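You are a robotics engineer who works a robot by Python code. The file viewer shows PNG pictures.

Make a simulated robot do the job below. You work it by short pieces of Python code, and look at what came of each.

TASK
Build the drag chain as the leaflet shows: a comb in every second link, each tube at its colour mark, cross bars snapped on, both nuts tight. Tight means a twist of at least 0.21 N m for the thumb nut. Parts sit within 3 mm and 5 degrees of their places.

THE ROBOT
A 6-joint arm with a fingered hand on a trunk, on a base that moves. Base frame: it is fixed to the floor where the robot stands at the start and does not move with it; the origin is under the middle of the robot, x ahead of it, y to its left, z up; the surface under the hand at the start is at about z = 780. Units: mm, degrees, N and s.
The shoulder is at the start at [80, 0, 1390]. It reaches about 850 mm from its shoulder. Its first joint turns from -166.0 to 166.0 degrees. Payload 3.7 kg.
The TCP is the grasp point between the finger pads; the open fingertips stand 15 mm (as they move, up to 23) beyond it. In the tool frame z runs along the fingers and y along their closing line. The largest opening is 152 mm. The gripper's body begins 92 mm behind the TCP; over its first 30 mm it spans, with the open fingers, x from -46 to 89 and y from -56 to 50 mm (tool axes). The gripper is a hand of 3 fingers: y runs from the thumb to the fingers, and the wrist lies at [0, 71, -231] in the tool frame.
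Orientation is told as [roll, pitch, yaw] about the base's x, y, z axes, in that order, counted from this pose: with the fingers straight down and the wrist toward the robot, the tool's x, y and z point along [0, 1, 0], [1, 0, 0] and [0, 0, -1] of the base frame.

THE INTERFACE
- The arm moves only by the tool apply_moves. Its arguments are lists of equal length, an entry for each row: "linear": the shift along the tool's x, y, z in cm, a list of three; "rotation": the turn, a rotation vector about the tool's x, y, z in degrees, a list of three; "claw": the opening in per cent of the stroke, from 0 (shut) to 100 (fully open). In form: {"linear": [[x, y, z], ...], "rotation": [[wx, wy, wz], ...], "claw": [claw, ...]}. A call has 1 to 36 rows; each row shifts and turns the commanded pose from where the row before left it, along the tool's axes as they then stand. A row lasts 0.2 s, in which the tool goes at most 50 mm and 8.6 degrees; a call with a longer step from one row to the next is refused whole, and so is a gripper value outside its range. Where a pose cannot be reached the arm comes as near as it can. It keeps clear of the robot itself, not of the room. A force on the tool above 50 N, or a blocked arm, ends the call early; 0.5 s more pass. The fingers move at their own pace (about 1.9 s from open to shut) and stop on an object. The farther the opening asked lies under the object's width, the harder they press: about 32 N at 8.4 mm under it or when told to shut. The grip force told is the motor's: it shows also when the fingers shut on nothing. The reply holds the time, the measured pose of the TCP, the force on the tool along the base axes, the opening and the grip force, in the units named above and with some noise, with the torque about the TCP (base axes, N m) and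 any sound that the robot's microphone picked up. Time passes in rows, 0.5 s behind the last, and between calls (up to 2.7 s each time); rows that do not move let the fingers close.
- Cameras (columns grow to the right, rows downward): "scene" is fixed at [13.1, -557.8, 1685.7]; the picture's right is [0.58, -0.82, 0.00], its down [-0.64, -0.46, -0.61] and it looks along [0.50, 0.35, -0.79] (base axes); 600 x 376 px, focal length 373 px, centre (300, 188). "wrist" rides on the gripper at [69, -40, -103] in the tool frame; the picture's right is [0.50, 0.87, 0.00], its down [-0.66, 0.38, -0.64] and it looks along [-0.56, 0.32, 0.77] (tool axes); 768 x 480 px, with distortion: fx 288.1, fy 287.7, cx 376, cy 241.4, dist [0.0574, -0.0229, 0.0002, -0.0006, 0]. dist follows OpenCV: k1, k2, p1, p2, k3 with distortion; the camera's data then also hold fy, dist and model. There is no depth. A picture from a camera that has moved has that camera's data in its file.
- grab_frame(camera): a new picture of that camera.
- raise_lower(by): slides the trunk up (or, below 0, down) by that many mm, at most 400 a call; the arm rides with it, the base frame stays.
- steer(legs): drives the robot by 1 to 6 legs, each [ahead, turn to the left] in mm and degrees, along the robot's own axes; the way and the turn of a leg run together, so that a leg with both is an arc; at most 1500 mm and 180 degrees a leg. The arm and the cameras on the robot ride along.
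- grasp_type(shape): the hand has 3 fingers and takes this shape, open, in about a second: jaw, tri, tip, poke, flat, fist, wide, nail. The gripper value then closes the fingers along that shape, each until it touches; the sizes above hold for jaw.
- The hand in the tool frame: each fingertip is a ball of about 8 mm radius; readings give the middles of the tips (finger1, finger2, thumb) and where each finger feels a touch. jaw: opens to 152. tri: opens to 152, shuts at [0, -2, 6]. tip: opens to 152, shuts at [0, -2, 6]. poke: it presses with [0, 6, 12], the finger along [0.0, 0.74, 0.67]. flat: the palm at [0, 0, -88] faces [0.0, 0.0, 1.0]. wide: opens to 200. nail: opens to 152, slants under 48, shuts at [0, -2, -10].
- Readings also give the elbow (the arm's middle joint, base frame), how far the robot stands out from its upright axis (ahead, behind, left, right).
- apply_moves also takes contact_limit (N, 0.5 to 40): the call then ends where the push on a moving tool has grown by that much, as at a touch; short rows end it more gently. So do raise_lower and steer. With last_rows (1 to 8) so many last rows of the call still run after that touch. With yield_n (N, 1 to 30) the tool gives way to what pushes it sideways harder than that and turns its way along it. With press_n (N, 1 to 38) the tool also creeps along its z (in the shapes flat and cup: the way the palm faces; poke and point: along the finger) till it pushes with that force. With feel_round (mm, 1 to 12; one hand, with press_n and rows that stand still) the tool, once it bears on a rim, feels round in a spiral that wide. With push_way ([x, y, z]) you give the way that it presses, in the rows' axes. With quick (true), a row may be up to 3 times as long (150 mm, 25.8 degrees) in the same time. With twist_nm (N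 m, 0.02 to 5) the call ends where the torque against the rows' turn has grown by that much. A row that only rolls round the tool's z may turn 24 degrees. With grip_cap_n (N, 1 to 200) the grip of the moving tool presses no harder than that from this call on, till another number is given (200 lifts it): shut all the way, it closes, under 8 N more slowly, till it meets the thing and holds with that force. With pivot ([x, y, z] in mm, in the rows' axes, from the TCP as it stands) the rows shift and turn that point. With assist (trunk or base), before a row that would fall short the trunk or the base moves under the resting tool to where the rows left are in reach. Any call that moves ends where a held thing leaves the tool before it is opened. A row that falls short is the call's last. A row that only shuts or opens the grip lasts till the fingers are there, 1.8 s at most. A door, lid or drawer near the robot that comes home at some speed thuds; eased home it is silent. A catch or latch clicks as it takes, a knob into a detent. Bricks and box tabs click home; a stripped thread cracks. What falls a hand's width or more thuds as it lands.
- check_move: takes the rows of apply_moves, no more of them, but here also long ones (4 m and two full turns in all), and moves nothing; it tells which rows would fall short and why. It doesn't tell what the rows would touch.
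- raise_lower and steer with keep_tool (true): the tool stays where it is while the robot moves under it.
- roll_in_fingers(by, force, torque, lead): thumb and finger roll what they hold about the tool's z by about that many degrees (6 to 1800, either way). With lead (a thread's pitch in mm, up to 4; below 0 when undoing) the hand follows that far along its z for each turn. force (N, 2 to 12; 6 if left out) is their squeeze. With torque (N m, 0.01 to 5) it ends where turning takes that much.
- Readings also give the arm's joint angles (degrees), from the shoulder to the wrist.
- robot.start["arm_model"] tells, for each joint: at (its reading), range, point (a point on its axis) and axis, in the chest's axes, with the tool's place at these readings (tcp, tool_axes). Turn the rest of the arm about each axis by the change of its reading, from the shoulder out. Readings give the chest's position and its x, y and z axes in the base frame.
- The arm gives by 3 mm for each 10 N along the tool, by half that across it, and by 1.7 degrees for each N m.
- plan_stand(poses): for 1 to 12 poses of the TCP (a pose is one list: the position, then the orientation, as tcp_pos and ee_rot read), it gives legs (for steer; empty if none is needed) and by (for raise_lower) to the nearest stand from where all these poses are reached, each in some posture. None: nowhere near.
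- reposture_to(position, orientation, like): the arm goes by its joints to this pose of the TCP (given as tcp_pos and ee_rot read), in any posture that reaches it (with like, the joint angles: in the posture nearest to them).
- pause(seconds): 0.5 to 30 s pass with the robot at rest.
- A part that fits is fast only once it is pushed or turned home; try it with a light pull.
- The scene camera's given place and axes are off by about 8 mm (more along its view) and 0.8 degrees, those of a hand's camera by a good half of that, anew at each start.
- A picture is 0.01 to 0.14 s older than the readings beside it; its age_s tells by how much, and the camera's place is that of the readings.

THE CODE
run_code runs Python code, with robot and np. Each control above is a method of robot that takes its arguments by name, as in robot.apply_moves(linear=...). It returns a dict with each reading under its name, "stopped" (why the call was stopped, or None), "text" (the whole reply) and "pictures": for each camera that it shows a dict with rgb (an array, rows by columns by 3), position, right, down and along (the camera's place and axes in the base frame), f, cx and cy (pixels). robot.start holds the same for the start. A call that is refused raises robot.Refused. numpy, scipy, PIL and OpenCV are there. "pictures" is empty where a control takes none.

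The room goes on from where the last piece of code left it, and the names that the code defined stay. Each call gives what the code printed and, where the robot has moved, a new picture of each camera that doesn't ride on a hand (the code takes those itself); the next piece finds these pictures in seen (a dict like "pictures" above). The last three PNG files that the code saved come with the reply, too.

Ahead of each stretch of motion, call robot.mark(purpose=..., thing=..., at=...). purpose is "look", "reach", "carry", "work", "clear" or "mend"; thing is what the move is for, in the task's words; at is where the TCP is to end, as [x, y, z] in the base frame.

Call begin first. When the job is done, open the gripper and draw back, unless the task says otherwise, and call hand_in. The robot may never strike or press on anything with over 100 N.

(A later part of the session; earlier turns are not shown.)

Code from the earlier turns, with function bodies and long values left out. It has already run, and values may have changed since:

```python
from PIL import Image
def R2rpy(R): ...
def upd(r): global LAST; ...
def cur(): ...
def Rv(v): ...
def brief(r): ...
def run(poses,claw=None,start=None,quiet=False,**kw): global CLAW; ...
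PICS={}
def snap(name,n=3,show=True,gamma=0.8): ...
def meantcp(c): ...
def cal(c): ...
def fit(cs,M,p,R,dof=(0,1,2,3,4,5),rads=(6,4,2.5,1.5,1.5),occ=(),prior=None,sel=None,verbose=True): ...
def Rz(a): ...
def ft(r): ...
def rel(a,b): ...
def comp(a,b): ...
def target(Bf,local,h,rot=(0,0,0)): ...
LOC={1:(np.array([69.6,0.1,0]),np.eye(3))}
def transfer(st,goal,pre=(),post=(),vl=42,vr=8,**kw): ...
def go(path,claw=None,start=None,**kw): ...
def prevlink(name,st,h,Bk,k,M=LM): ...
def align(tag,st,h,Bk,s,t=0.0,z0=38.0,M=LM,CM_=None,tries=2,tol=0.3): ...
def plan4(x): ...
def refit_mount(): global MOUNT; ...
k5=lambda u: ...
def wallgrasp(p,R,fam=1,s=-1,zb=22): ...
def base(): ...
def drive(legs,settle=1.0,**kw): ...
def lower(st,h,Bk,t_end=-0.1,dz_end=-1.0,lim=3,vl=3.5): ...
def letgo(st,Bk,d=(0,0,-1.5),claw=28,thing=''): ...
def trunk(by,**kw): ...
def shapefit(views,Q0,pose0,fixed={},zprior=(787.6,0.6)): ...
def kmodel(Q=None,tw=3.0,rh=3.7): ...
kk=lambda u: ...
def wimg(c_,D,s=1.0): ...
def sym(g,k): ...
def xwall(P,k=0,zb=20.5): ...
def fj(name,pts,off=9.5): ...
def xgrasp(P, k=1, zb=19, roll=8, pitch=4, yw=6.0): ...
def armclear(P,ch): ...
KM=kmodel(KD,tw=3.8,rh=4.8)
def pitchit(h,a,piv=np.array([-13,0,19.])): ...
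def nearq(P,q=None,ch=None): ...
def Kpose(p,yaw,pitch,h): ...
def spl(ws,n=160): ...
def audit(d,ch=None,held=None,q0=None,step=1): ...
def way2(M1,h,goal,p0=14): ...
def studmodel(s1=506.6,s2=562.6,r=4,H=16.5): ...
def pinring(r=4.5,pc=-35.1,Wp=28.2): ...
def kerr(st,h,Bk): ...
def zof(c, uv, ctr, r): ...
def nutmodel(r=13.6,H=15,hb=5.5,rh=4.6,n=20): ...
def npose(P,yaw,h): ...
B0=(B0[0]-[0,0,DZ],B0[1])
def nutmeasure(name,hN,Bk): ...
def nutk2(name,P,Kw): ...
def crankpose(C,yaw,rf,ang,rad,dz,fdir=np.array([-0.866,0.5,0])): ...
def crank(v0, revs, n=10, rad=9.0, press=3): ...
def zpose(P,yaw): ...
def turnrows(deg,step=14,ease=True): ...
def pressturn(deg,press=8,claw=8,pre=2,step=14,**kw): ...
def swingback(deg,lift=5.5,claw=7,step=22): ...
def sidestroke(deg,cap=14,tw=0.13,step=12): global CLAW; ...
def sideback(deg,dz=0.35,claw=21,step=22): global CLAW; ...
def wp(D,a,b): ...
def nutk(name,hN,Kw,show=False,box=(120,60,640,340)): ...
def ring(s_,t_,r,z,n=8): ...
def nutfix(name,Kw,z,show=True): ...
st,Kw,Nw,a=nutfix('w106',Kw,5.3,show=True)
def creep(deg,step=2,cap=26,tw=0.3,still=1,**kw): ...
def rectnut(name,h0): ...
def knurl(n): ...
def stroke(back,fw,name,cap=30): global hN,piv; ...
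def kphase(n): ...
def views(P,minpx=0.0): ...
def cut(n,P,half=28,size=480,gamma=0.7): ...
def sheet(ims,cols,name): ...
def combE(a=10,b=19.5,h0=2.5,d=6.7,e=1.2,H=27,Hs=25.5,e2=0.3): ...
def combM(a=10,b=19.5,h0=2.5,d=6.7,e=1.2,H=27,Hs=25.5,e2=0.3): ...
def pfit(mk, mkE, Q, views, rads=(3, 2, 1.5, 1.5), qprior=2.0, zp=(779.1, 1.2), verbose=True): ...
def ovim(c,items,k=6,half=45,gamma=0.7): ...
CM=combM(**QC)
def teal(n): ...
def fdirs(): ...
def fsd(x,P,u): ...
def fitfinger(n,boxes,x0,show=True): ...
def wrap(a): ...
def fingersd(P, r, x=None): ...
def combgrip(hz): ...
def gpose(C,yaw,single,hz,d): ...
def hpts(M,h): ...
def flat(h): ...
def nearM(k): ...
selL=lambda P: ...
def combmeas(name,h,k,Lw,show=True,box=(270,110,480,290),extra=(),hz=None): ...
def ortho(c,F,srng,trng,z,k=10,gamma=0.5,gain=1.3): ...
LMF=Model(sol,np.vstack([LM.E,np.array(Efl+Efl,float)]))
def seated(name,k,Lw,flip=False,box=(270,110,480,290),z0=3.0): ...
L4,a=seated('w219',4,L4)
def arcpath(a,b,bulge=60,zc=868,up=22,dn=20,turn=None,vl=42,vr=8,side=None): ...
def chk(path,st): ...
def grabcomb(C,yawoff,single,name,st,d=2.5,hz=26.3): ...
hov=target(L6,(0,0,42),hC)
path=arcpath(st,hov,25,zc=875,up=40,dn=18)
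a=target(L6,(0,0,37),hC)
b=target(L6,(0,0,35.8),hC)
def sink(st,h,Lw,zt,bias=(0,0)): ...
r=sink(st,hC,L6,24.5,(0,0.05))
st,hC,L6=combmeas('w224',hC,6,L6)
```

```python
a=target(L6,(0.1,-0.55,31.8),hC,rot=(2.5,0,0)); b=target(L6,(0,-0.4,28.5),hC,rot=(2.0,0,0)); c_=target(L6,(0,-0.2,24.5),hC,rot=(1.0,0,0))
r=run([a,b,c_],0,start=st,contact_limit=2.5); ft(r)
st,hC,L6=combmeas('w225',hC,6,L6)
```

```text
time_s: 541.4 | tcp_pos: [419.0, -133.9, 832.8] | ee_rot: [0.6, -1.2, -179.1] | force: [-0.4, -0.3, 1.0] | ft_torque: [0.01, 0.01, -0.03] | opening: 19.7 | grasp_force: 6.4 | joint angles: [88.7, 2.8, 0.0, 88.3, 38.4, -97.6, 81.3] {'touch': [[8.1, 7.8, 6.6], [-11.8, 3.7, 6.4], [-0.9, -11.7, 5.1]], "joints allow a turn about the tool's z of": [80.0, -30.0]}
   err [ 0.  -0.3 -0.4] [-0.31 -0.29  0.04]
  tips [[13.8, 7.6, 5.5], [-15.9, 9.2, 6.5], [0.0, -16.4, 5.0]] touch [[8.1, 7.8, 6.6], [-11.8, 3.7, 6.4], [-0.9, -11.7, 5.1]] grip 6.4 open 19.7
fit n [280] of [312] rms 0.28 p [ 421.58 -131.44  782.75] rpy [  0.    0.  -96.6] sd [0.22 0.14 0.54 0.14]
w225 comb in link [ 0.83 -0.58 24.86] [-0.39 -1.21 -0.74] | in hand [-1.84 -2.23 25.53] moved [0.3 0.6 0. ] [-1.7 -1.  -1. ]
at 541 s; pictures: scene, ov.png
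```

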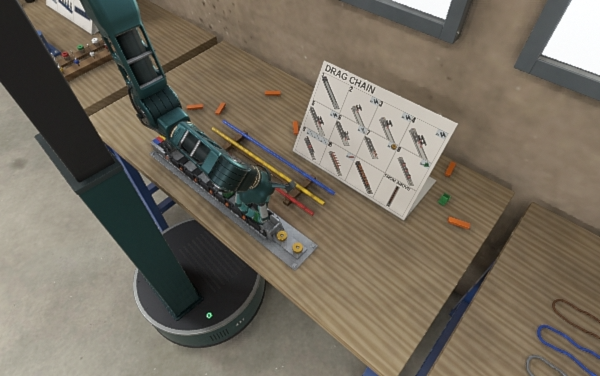

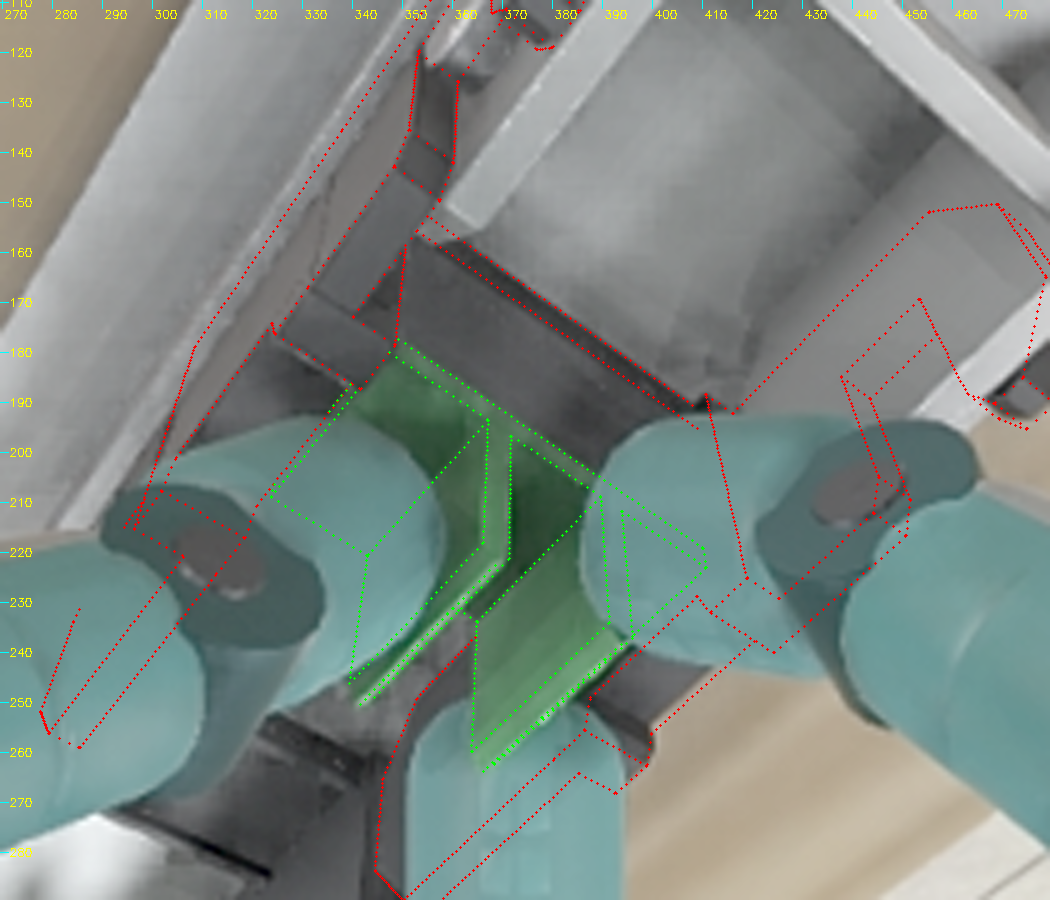

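```python
d=L6[1]@np.array([-0.75,0.1,0]); r=run([(st[0]+d+[0,0,-2],st[1])],0,start=st,contact_limit=2.0)
st,hC,L6=combmeas('w226',hC,6,L6)
```

```text
time_s: 542.1 | tcp_pos: [419.3, -132.9, 831.5] | ee_rot: [0.6, -1.1, -179.1] | force: [-0.3, -0.8, -0.3] | ft_torque: [0.02, -0.02, 0.01] | opening: 19.5 | grasp_force: 7.1 | joint angles: [88.7, 2.6, 0.0, 88.1, 38.4, -97.3, 80.9] {'touch': [[7.7, 6.8, 6.1], [-12.1, 4.6, 6.0], [-1.1, -11.2, 4.6]], "joints allow a turn about the tool's z of": [80.0, -30.0]}
   err [-0.1  0.2  0.3] [-0.04 -0.07 -0.01]
fit n [283] of [320] rms 0.25 p [ 421.41 -131.91  782.55] rpy [  0.    0.  -96.6] sd [0.2  0.12 0.49 0.13]
w226 comb in link [-0.21 -0.51 23.35] [ 0.06 -1.22 -0.91] | in hand [-1.87 -2.34 25.51] moved [-0.  -0.1 -0. ] [ 0.4  0.  -0.2]
at 542 s; pictures: scene, ov.png
```

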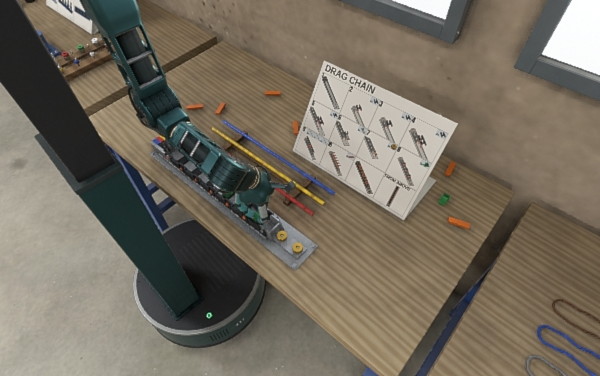

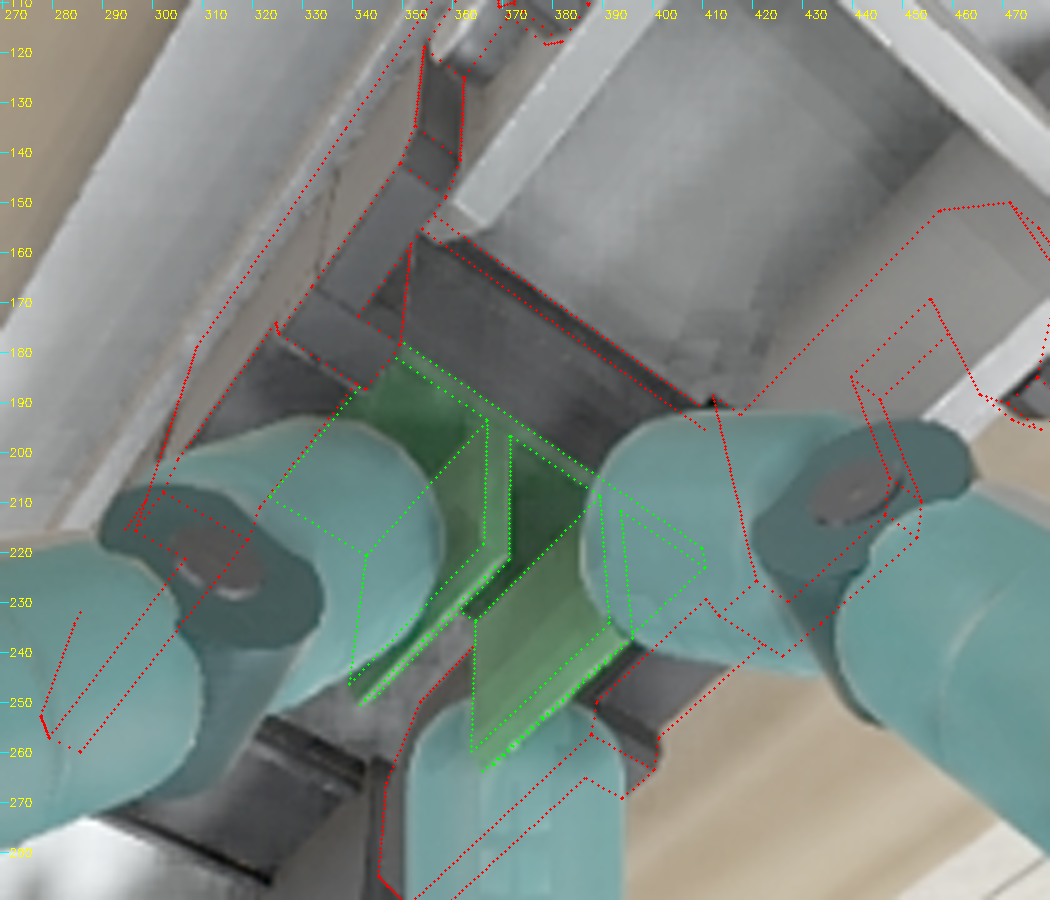

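```python
robot.mark(purpose='clear',thing='comb',at=(st[0]+[0,0,25]).round(1).tolist())
r=upd(robot.apply_moves(linear=[[0,0,0]]*2,rotation=[[0,0,0]]*2,claw=[20,20])); CLAW=20; brief(r); ft(r)
L6,a=seated('w227',6,L6)
```

```text
time_s: 543.4 | tcp_pos: [419.8, -133.0, 831.6] | ee_rot: [0.6, -1.1, -179.1] | force: [1.1, 0.1, 1.2] | ft_torque: [0.0, 0.01, -0.01] | opening: 30.2 | grasp_force: 0.1 | joint angles: [88.7, 2.6, 0.0, 88.1, 38.4, -97.3, 81.0] {'mean force': [0.14, -0.21, 0.26], 'touch': [None, [-18.4, 16.1, 12.4], None], "joints allow a turn about the tool's z of": [80.0, -30.0]}
  tips [[19.6, 12.7, 6.2], [-19.6, 11.0, 6.5], [0.1, -22.0, 5.9]] touch [None, [-18.4, 16.1, 12.4], None] grip 0.1 open 30.2
fit n [281] of [315] rms 0.25 p [ 421.3  -131.76  782.31] rpy [  0.     0.   -96.44] sd [0.18 0.14 0.44 0.12]
fit n [204] of [221] rms 0.31 p [ 421.15 -131.1   787.42] rpy [ -0.06   3.93 -92.64] sd [0.43 0.37 1.01 0.47 1.27 0.61]
comb in link [-0.65 -0.22  5.11] [-0.2  3.9  3.8]
at 543 s; pictures: scene, ov.png, a1.png
```

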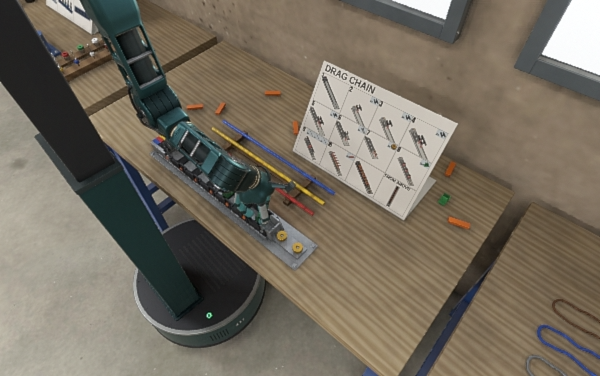

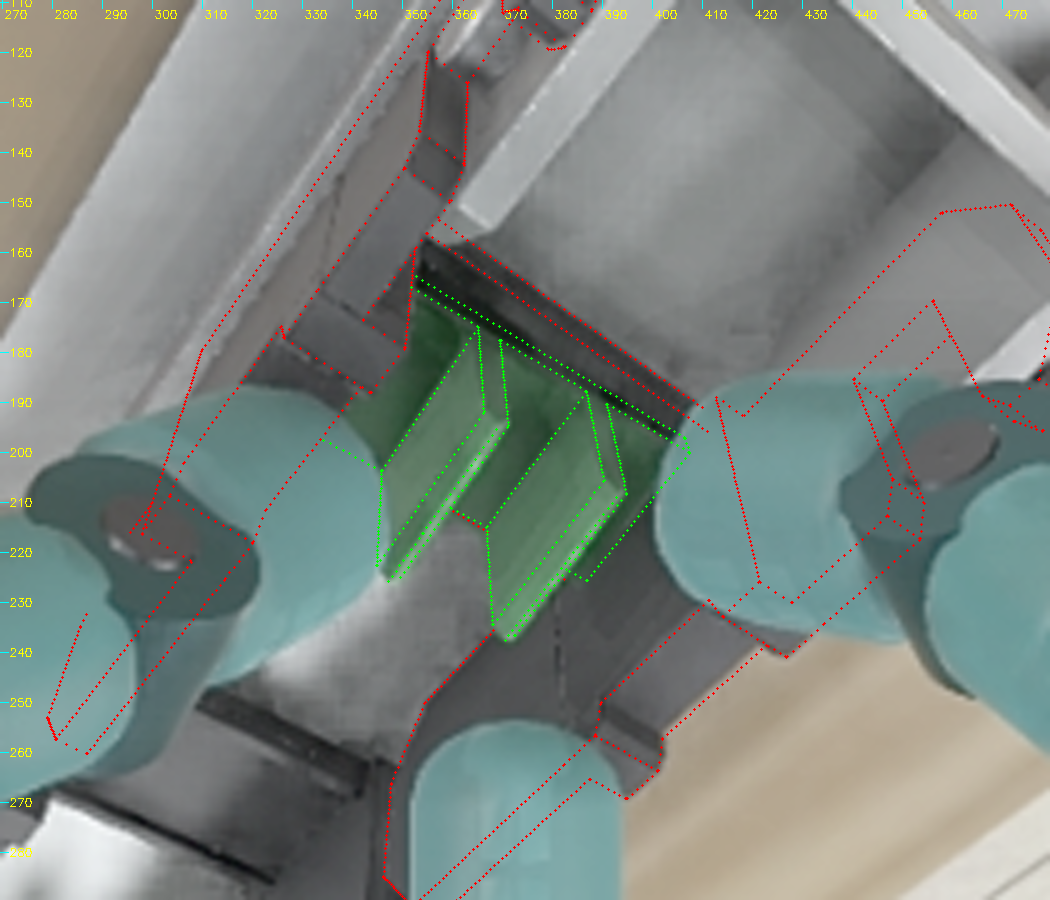

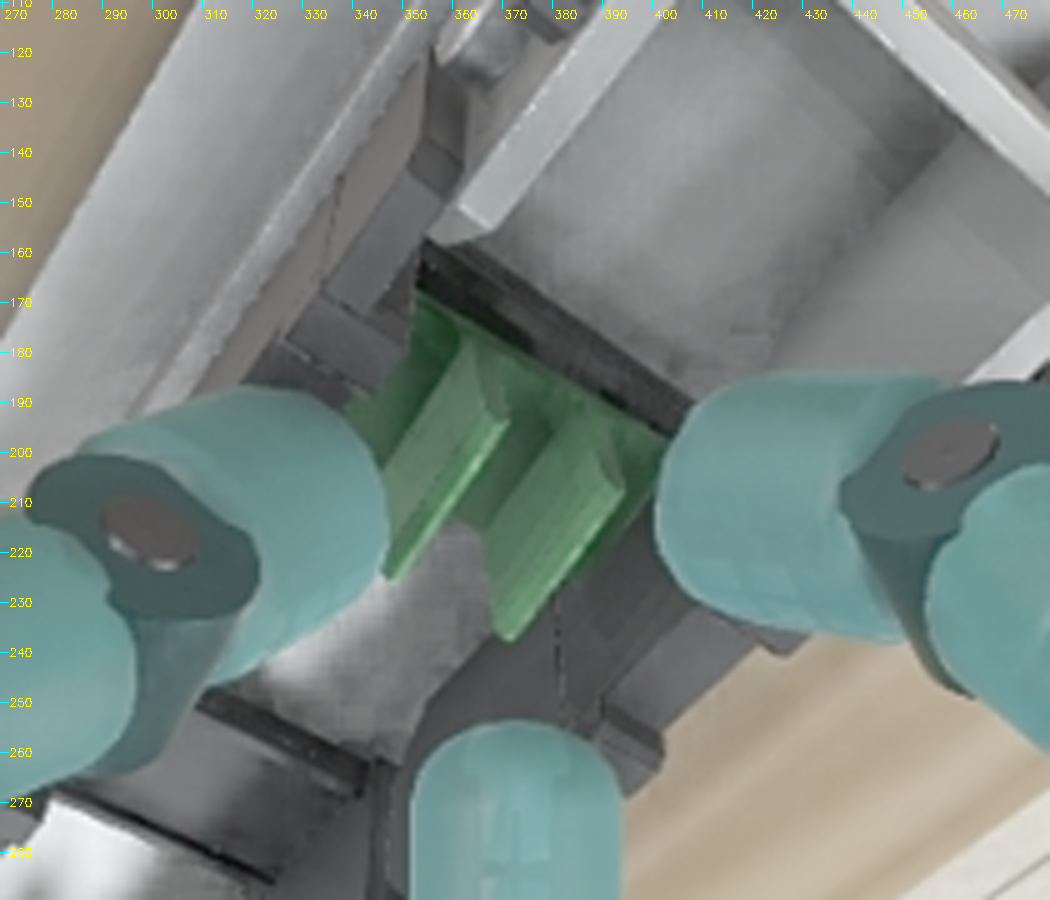

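```python
st=meantcp(PICS['w227']); print(rel(L6,st)[0])
tp=comp(L6,(np.array([-1.5,-2.0,48.5]),np.eye(3)))[0]
robot.mark(purpose='mend',thing='comb',at=(tp-[0,0,3]).round(1).tolist())
r=run([(tp+[0,0,0.5],st[1]),(tp,st[1]),(tp,st[1])],0,start=st,grip_cap_n=5); ft(r)
r=upd(robot.apply_moves(linear=[[0,0,0.2]]*3,rotation=[[0,0,0]]*3,claw=[0]*3,contact_limit=1.5)); brief(r); ft(r)
L6,a=seated('w228',6,L6,z0=4.5); print(rel(L6,meantcp(PICS['w228']))[0])
```

```text
[ 1.77065128 -1.51370942 49.29569629]
time_s: 544.5 | tcp_pos: [419.4, -129.4, 831.2] | ee_rot: [0.6, -1.1, -179.1] | force: [-0.3, 1.0, -0.3] | ft_torque: [-0.04, -0.03, 0.01] | opening: 1.9 | grasp_force: 0.2 | joint angles: [88.8, 2.0, 0.0, 88.4, 38.4, -97.2, 80.8] {"joints allow a turn about the tool's z of": [80.0, -30.0]}
   err [-0.1  0.6  0.4] [ 0.01  0.02 -0.01]
  tips [[9.2, 4.6, 7.1], [-9.8, 4.5, 6.1], [1.2, -9.6, 6.2]] touch None grip 0.2 open 1.9
time_s: 545.4 | tcp_pos: [420.0, -127.8, 828.9] | ee_rot: [0.6, -1.1, -179.1] | force: [1.3, 1.8, 2.4] | ft_torque: [0.03, 0.01, -0.01] | opening: 0.3 | grasp_force: 4.8 | joint angles: [88.8, 2.0, 0.0, 88.4, 38.4, -97.1, 80.8] {'stopped': "stopped in row 2: the force on the tool changed by as much as was asked; the commanded pose now lies on the row's line, as far along as the tool got", "joints allow a turn about the tool's z of": [80.0, -30.0], 'stopped in row 2': "the force on the tool changed by as much as was asked; the commanded pose now lies on the row's line, as far along as the tool got"}
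  tips [[6.7, 3.7, 8.1], [-6.7, 3.7, 6.3], [-0.5, -7.8, 6.5]] touch None grip 4.8 open 0.3
fit n [343] of [385] rms 0.25 p [ 422.21 -131.33  781.68] rpy [  0.     0.   -96.35] sd [0.13 0.11 0.31 0.14]
fit n [117] of [123] rms 0.27 p [ 422.39 -131.47  787.12] rpy [  1.68   5.76 -92.54] sd [0.42 0.42 1.17 0.72 1.14 0.75]
comb in link [0.12 0.19 5.44] [1.5 5.8 3.7]
[-2.881372   -1.65620731 46.88108649]
at 545 s; pictures: scene, ov.png, a1.png
```

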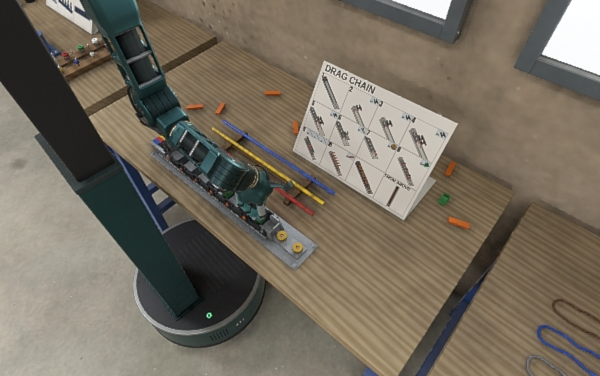

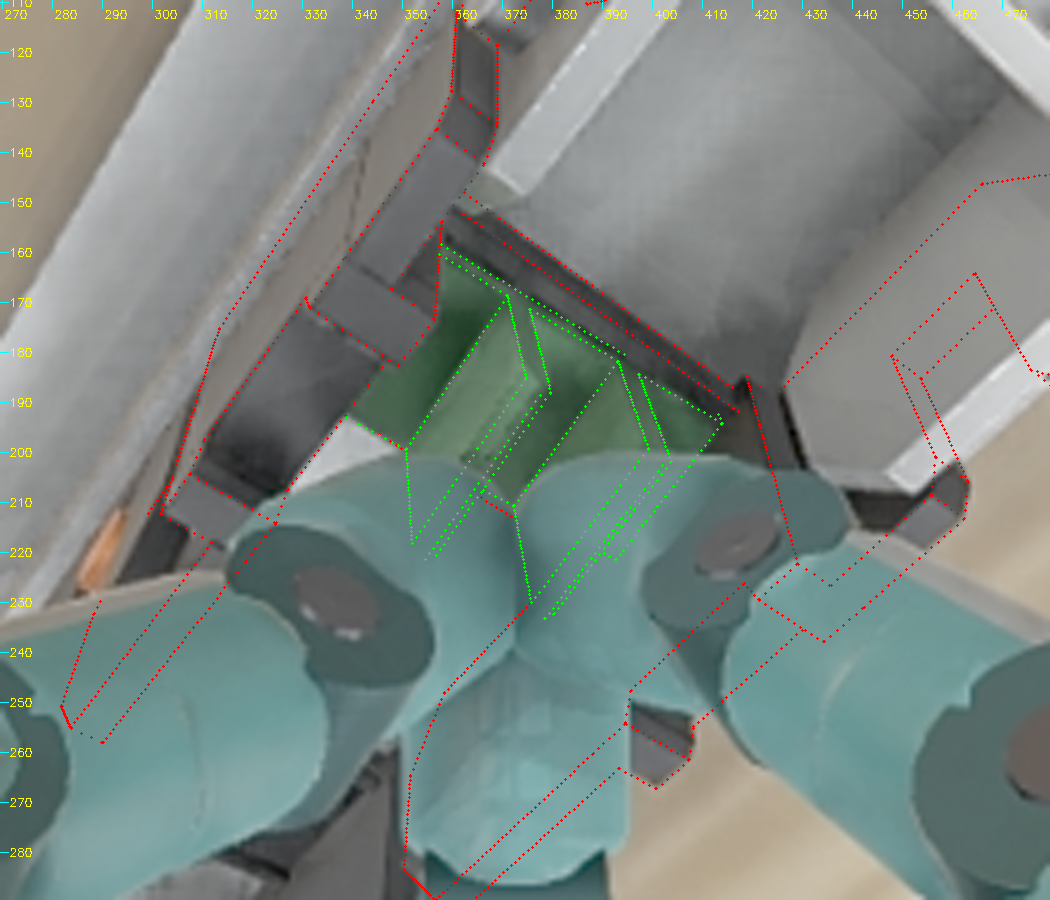

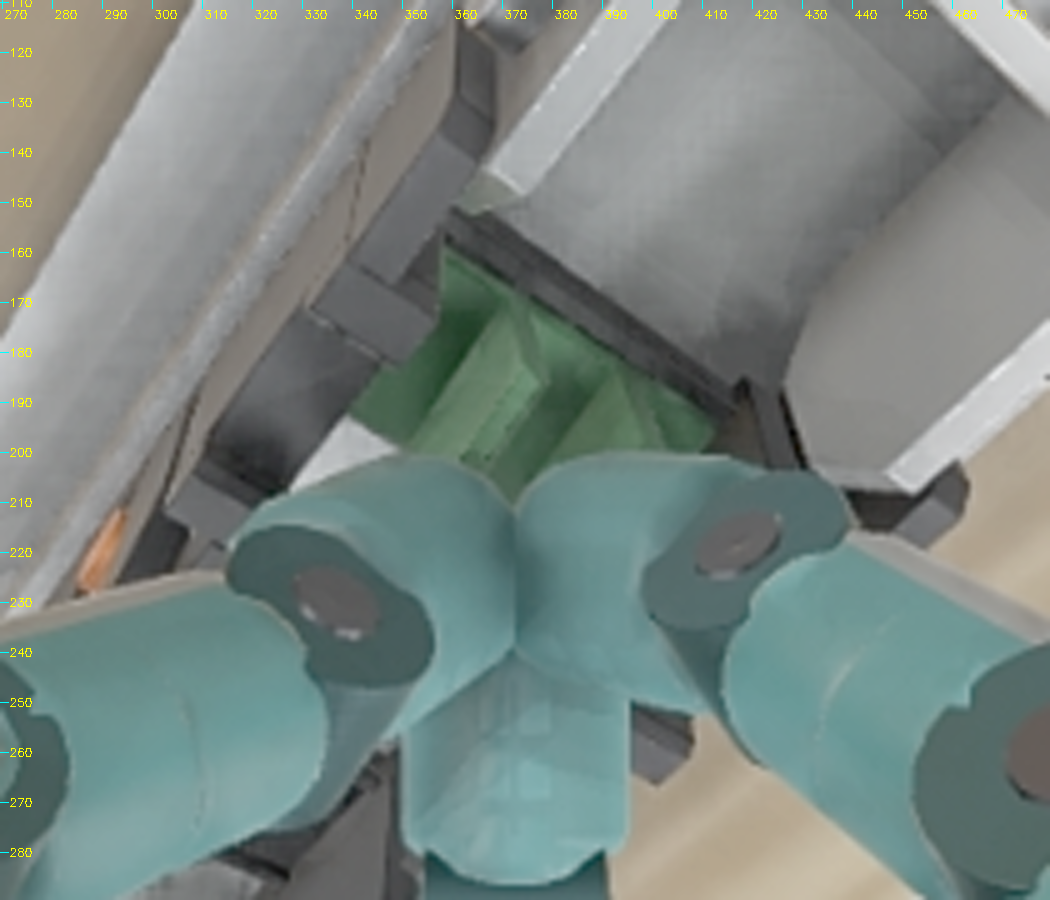

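```python
st=meantcp(PICS['w228']); d=st[1].T@(L6[1]@np.array([1.8,0,0]))/10/3
r=upd(robot.apply_moves(linear=[[float(d[0]),float(d[1]),0]]*3+[[0,0,0]],rotation=[[0,0,1.4]]*3+[[0,0,0]],claw=[0]*4,press_n=2.5)); brief(r); ft(r)
L6,a=seated('w229',6,L6,z0=3.7); print(rel(L6,meantcp(PICS['w229']))[0])
```

```text
time_s: 546.4 | tcp_pos: [420.7, -130.2, 831.1] | ee_rot: [0.5, -1.0, 177.1] | force: [0.4, 2.1, 3.9] | ft_torque: [0.07, 0.0, -0.01] | opening: 0.3 | grasp_force: 5.1 | joint angles: [88.9, 1.7, 0.0, 88.8, 38.8, -95.0, 83.9] {"joints allow a turn about the tool's z of": [80.0, -40.0]}
  tips [[6.7, 3.7, 8.1], [-6.7, 3.7, 6.3], [-0.5, -7.8, 6.5]] touch None grip 5.1 open 0.3
fit n [330] of [379] rms 0.28 p [ 421.92 -131.96  782.85] rpy [  0.     0.   -96.26] sd [0.13 0.1  0.29 0.14]
fit n [93] of [104] rms 0.29 p [ 421.48 -131.12  786.11] rpy [  0.19   9.49 -93.78] sd [0.5  0.41 1.42 0.72 1.49 1.18]
comb in link [-0.79 -0.53  3.26] [-0.   9.5  2.5]
[-1.34955357 -1.44892698 47.73640056]
at 546 s; pictures: scene, ov.png, a1.png
```

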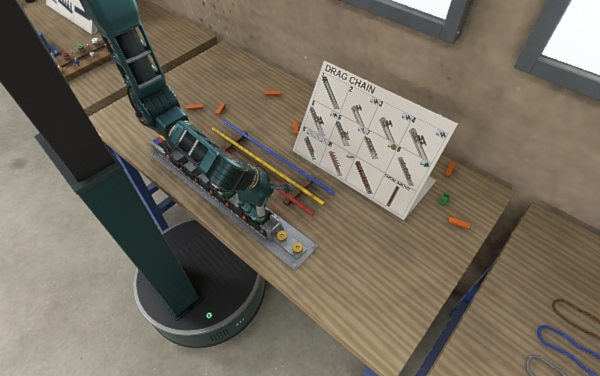

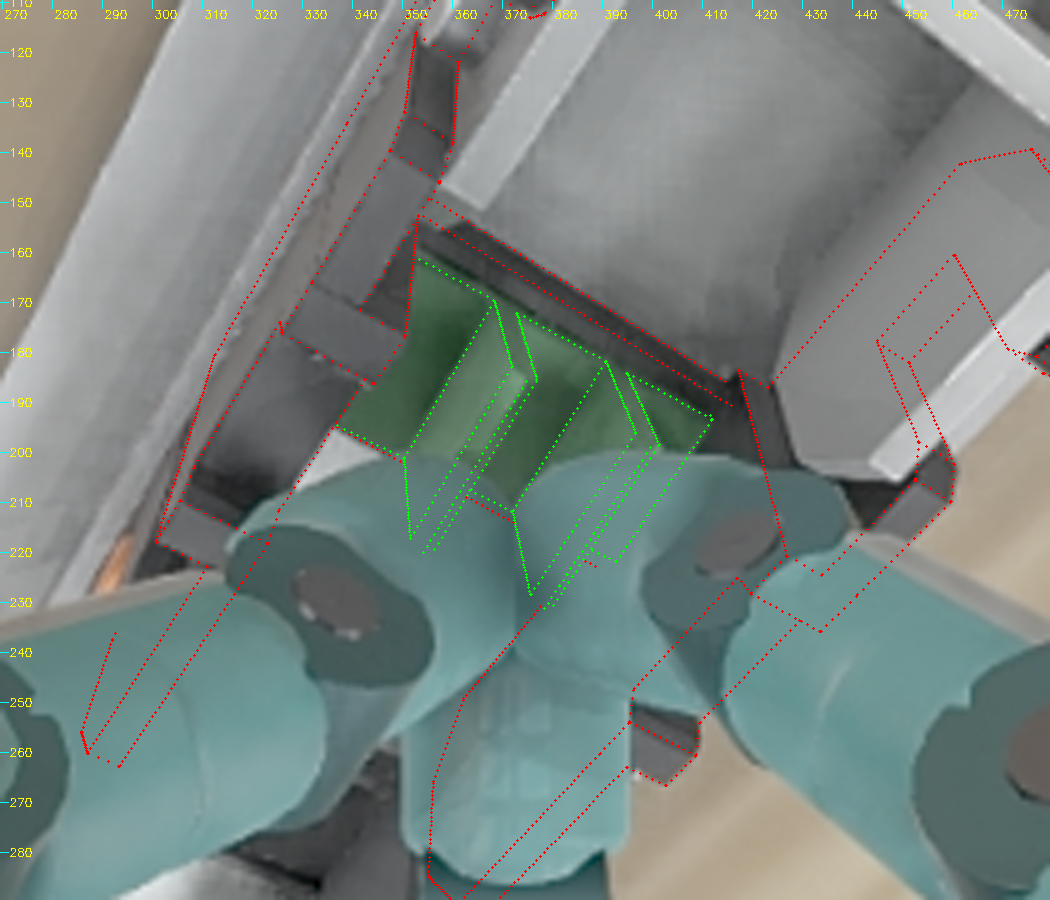

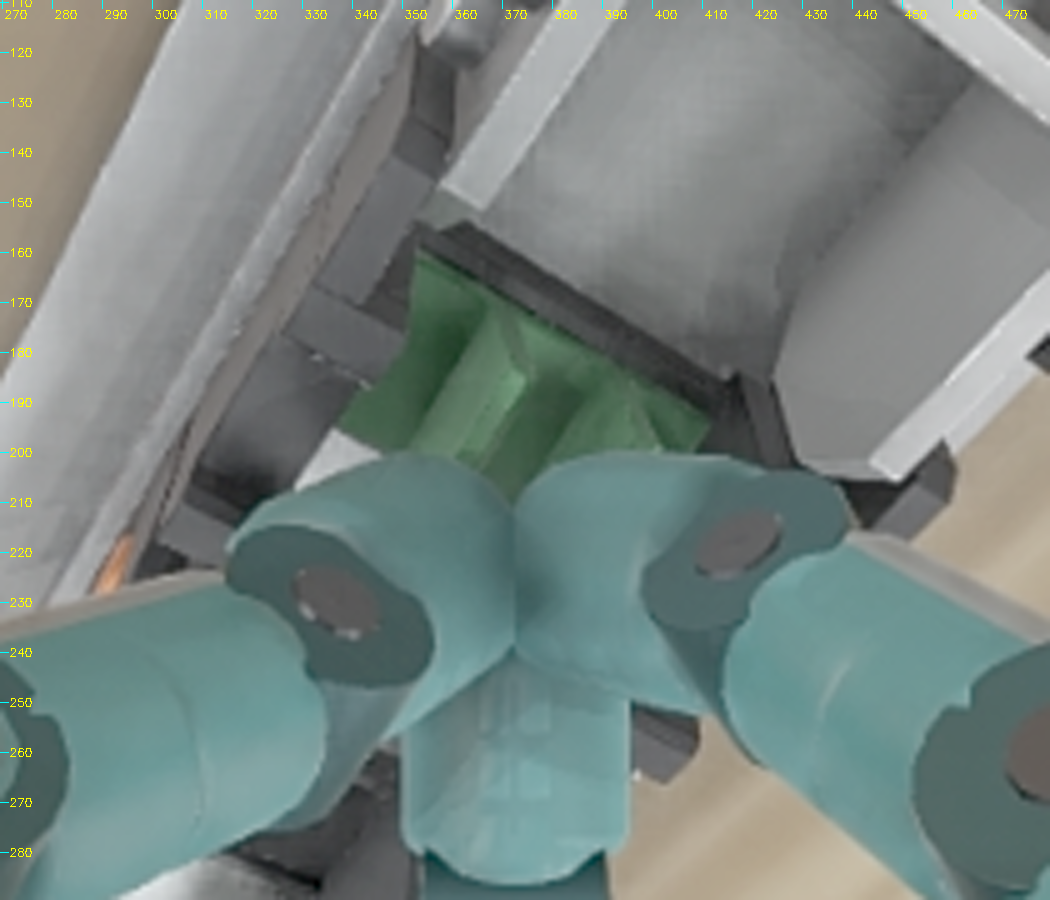

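```python
ims=[]
for n,Lw in (('w219',L4),('w227',None),('w228',None),('w229',L6)):
    c=cal(n)
    if Lw is None: Lw=fit(c,LMF,*L6,dof=(0,1,2,5),rads=(3,2,1.5,1.5),occ=[(CM,*comp(L6,(np.array([0,0,4.]),np.eye(3))))],prior=[3,3,1,1,1,0.5],sel=selL,verbose=False)
    ims.append(ortho(c,Lw,(-16,17),(-22,22),5.5,k=11,gamma=0.5,gain=1.5))
Image.fromarray(np.hstack(ims)).save('a1.png')
```

```text
at 546 s; pictures: a1.png
```

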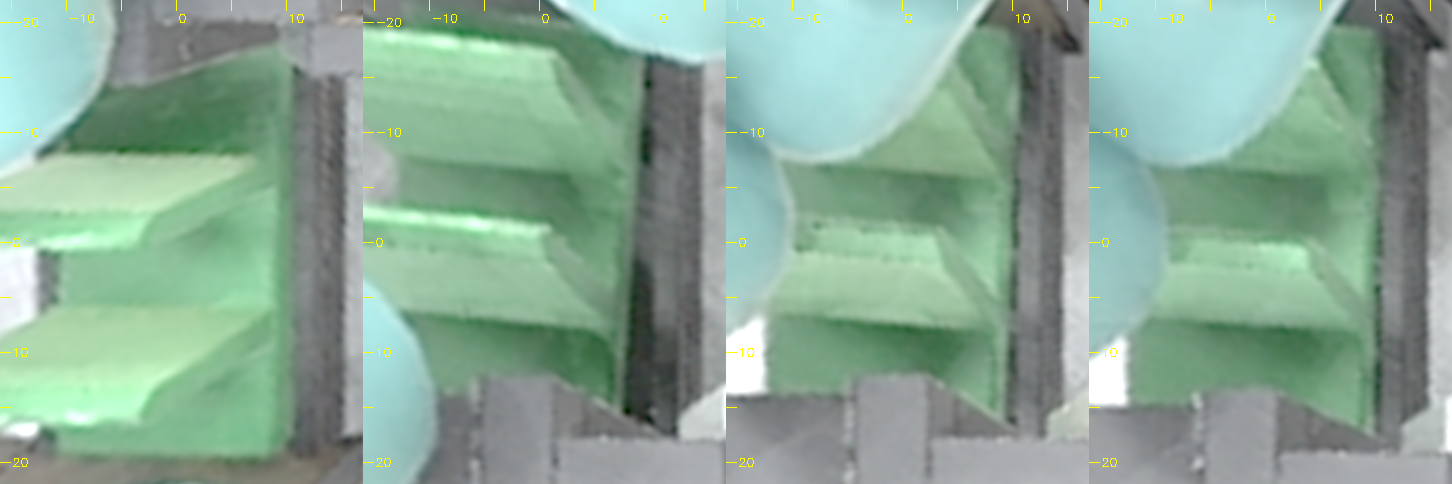

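```python
st=meantcp(PICS['w229']); d=st[1].T@(L6[1]@np.array([-1.6,0,0]))/10/2
r=upd(robot.apply_moves(linear=[[0,0,0]]+[[float(d[0]),float(d[1]),0]]*2+[[0,0,0]]*2,rotation=[[0,0,2.0]]+[[0,0,0]]*4,claw=[0]*5,press_n=2.5)); brief(r)
L6,a=seated('w230',6,L6,z0=3.3); print(rel(L6,meantcp(PICS['w230']))[0])
Image.fromarray(ortho(cal('w230'),L6,(-16,17),(-22,22),5.5,k=16,gamma=0.5,gain=1.5)).save('a2.png')
```

```text
time_s: 547.6 | tcp_pos: [419.1, -128.7, 830.9] | ee_rot: [0.3, -1.1, 174.9] | force: [0.3, 1.3, 1.4] | ft_torque: [0.01, 0.01, -0.03] | opening: 0.3 | grasp_force: 2.6 | joint angles: [89.1, 1.1, 0.0, 89.3, 38.9, -93.7, 85.4] {'mean force': [0.63, 0.67, 0.8], "joints allow a turn about the tool's z of": [70.0, -40.0]}
fit n [283] of [394] rms 0.29 p [ 422.18 -131.64  783.14] rpy [  0.     0.   -96.43] sd [0.21 0.12 0.49 0.21]
fit n [86] of [101] rms 0.29 p [ 419.31 -132.22  786.62] rpy [ -2.31  -2.08 -93.42] sd [0.87 0.31 1.31 0.94 4.24 0.92]
comb in link [ 0.9  -2.79  3.48] [-2.3 -2.1  3. ]
[-1.99734584 -3.89609565 46.61872931]
at 548 s; pictures: scene, ov.png, a1.png, a2.png
```

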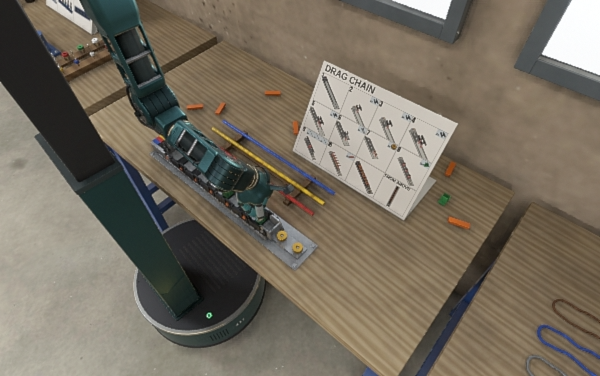

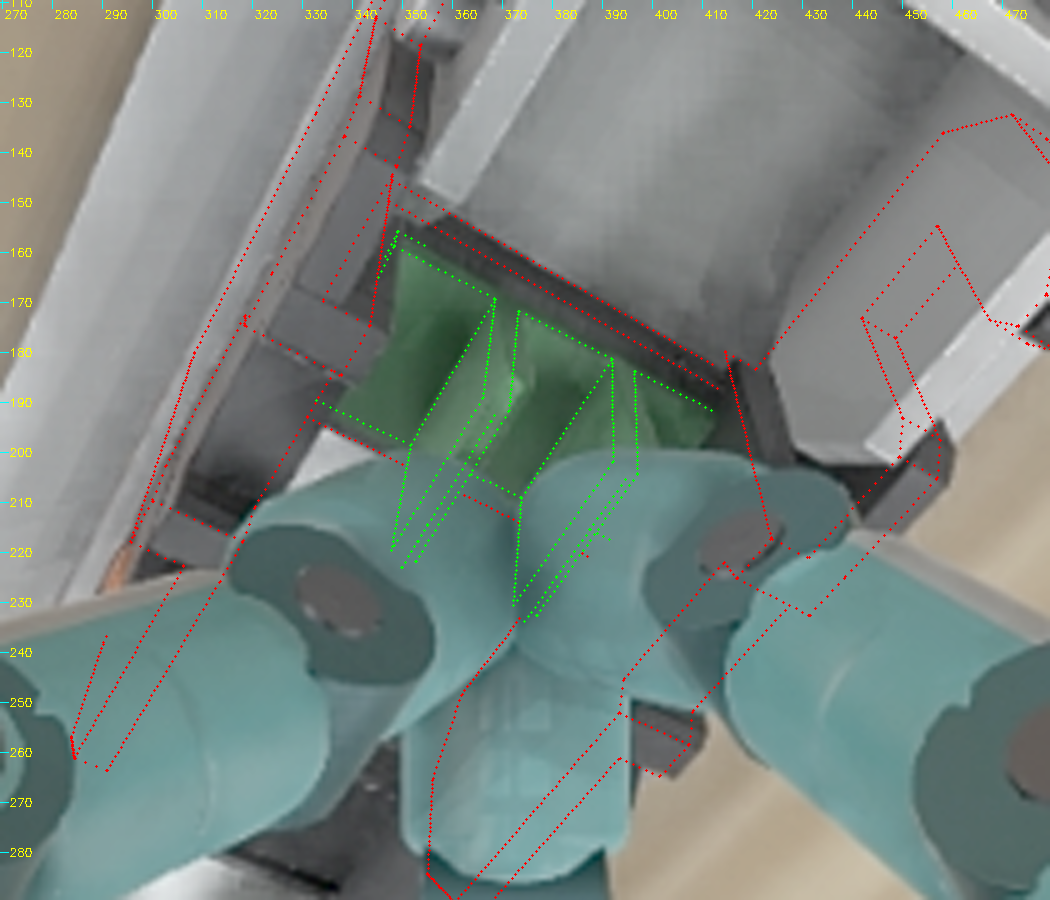

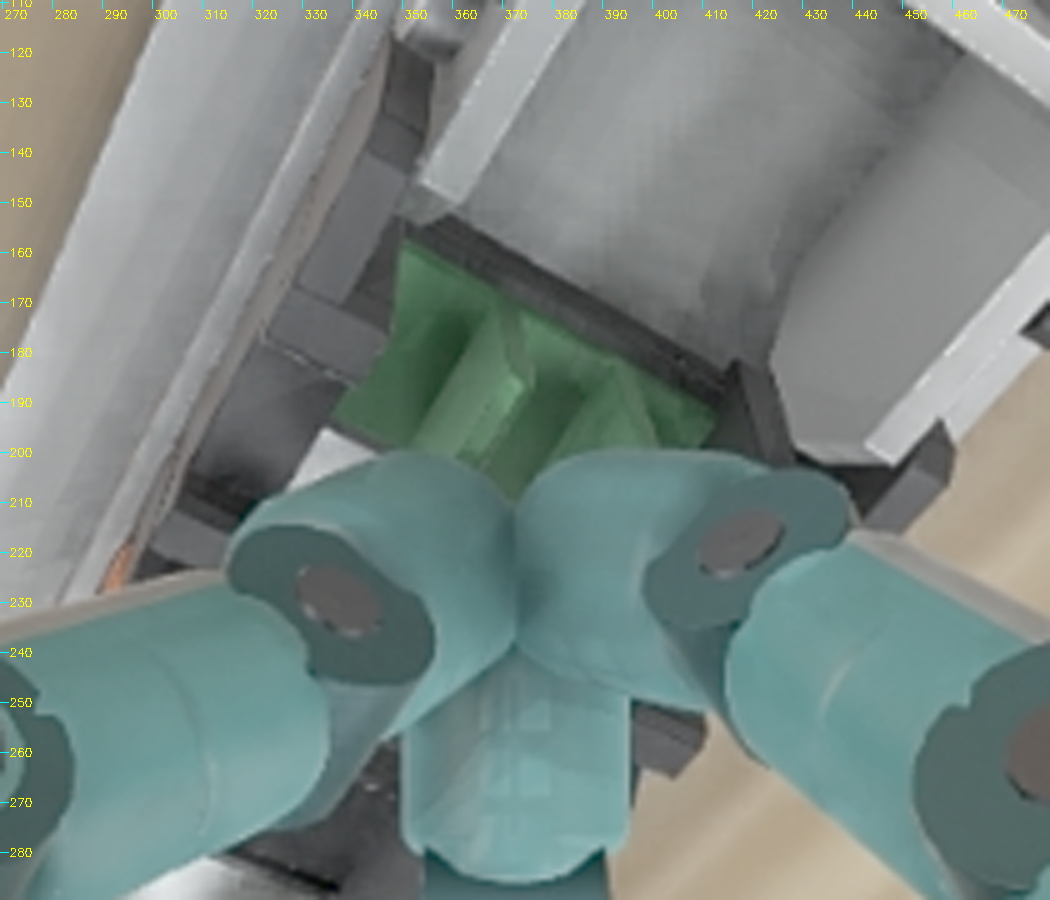

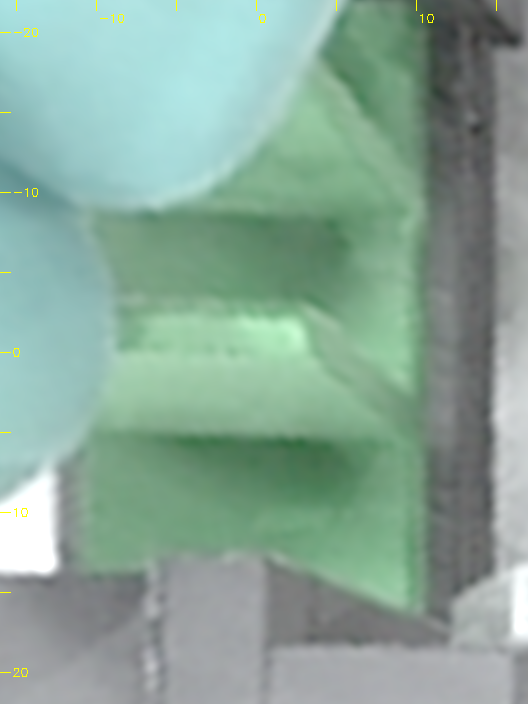

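```python
st=cur(); up=(st[0]+[0,0,28],st[1])
robot.mark(purpose='clear',thing='comb',at=up[0].round(1).tolist())
r=run([(st[0]+[0,0,5],st[1]),(st[0]+[0,0,17],st[1]),up],[0,10,24],start=st)
snap('w231',5); c=cal('w231'); C=comp(L6,(np.array([0,0,3.]),np.eye(3)))
L6=fit(c,LMF,np.array([421.5,-131.6,782.7]),Rz(-96.4),dof=(0,1,2,5),rads=(7,5,3,2,1.5),occ=[(CM,*C)],prior=[3,3,1,1,1,0.5],sel=selL)
L6,a=seated('w231',6,L6)
```

```text
time_s: 548.7 | tcp_pos: [419.0, -130.5, 855.8] | ee_rot: [0.3, -1.1, 174.9] | force: [0.3, -0.3, 0.3] | ft_torque: [-0.03, 0.02, 0.07] | opening: 32.0 | grasp_force: 0.1 | joint angles: [89.1, 0.9, 0.0, 95.3, 39.3, -98.2, 89.1] {"joints allow a turn about the tool's z of": [70.0, -30.0]}
   err [-0.1 -1.8 -3.1] [0. 0. 0.]
fit n [396] of [451] rms 0.26 p [ 421.21 -131.48  782.84] rpy [  0.     0.   -96.52] sd [0.15 0.11 0.4  0.14]
fit n [396] of [452] rms 0.26 p [ 421.23 -131.5   782.93] rpy [  0.     0.   -96.55] sd [0.15 0.11 0.4  0.14]
fit n [225] of [233] rms 0.29 p [ 420.66 -132.19  786.92] rpy [  1.58  -3.08 -95.99] sd [0.52 0.3  0.94 0.5  1.25 0.63]
comb in link [ 0.75 -0.49  3.99] [ 1.6 -3.1  0.6]
at 549 s; pictures: scene, w231.png, ov.png, a1.png
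```

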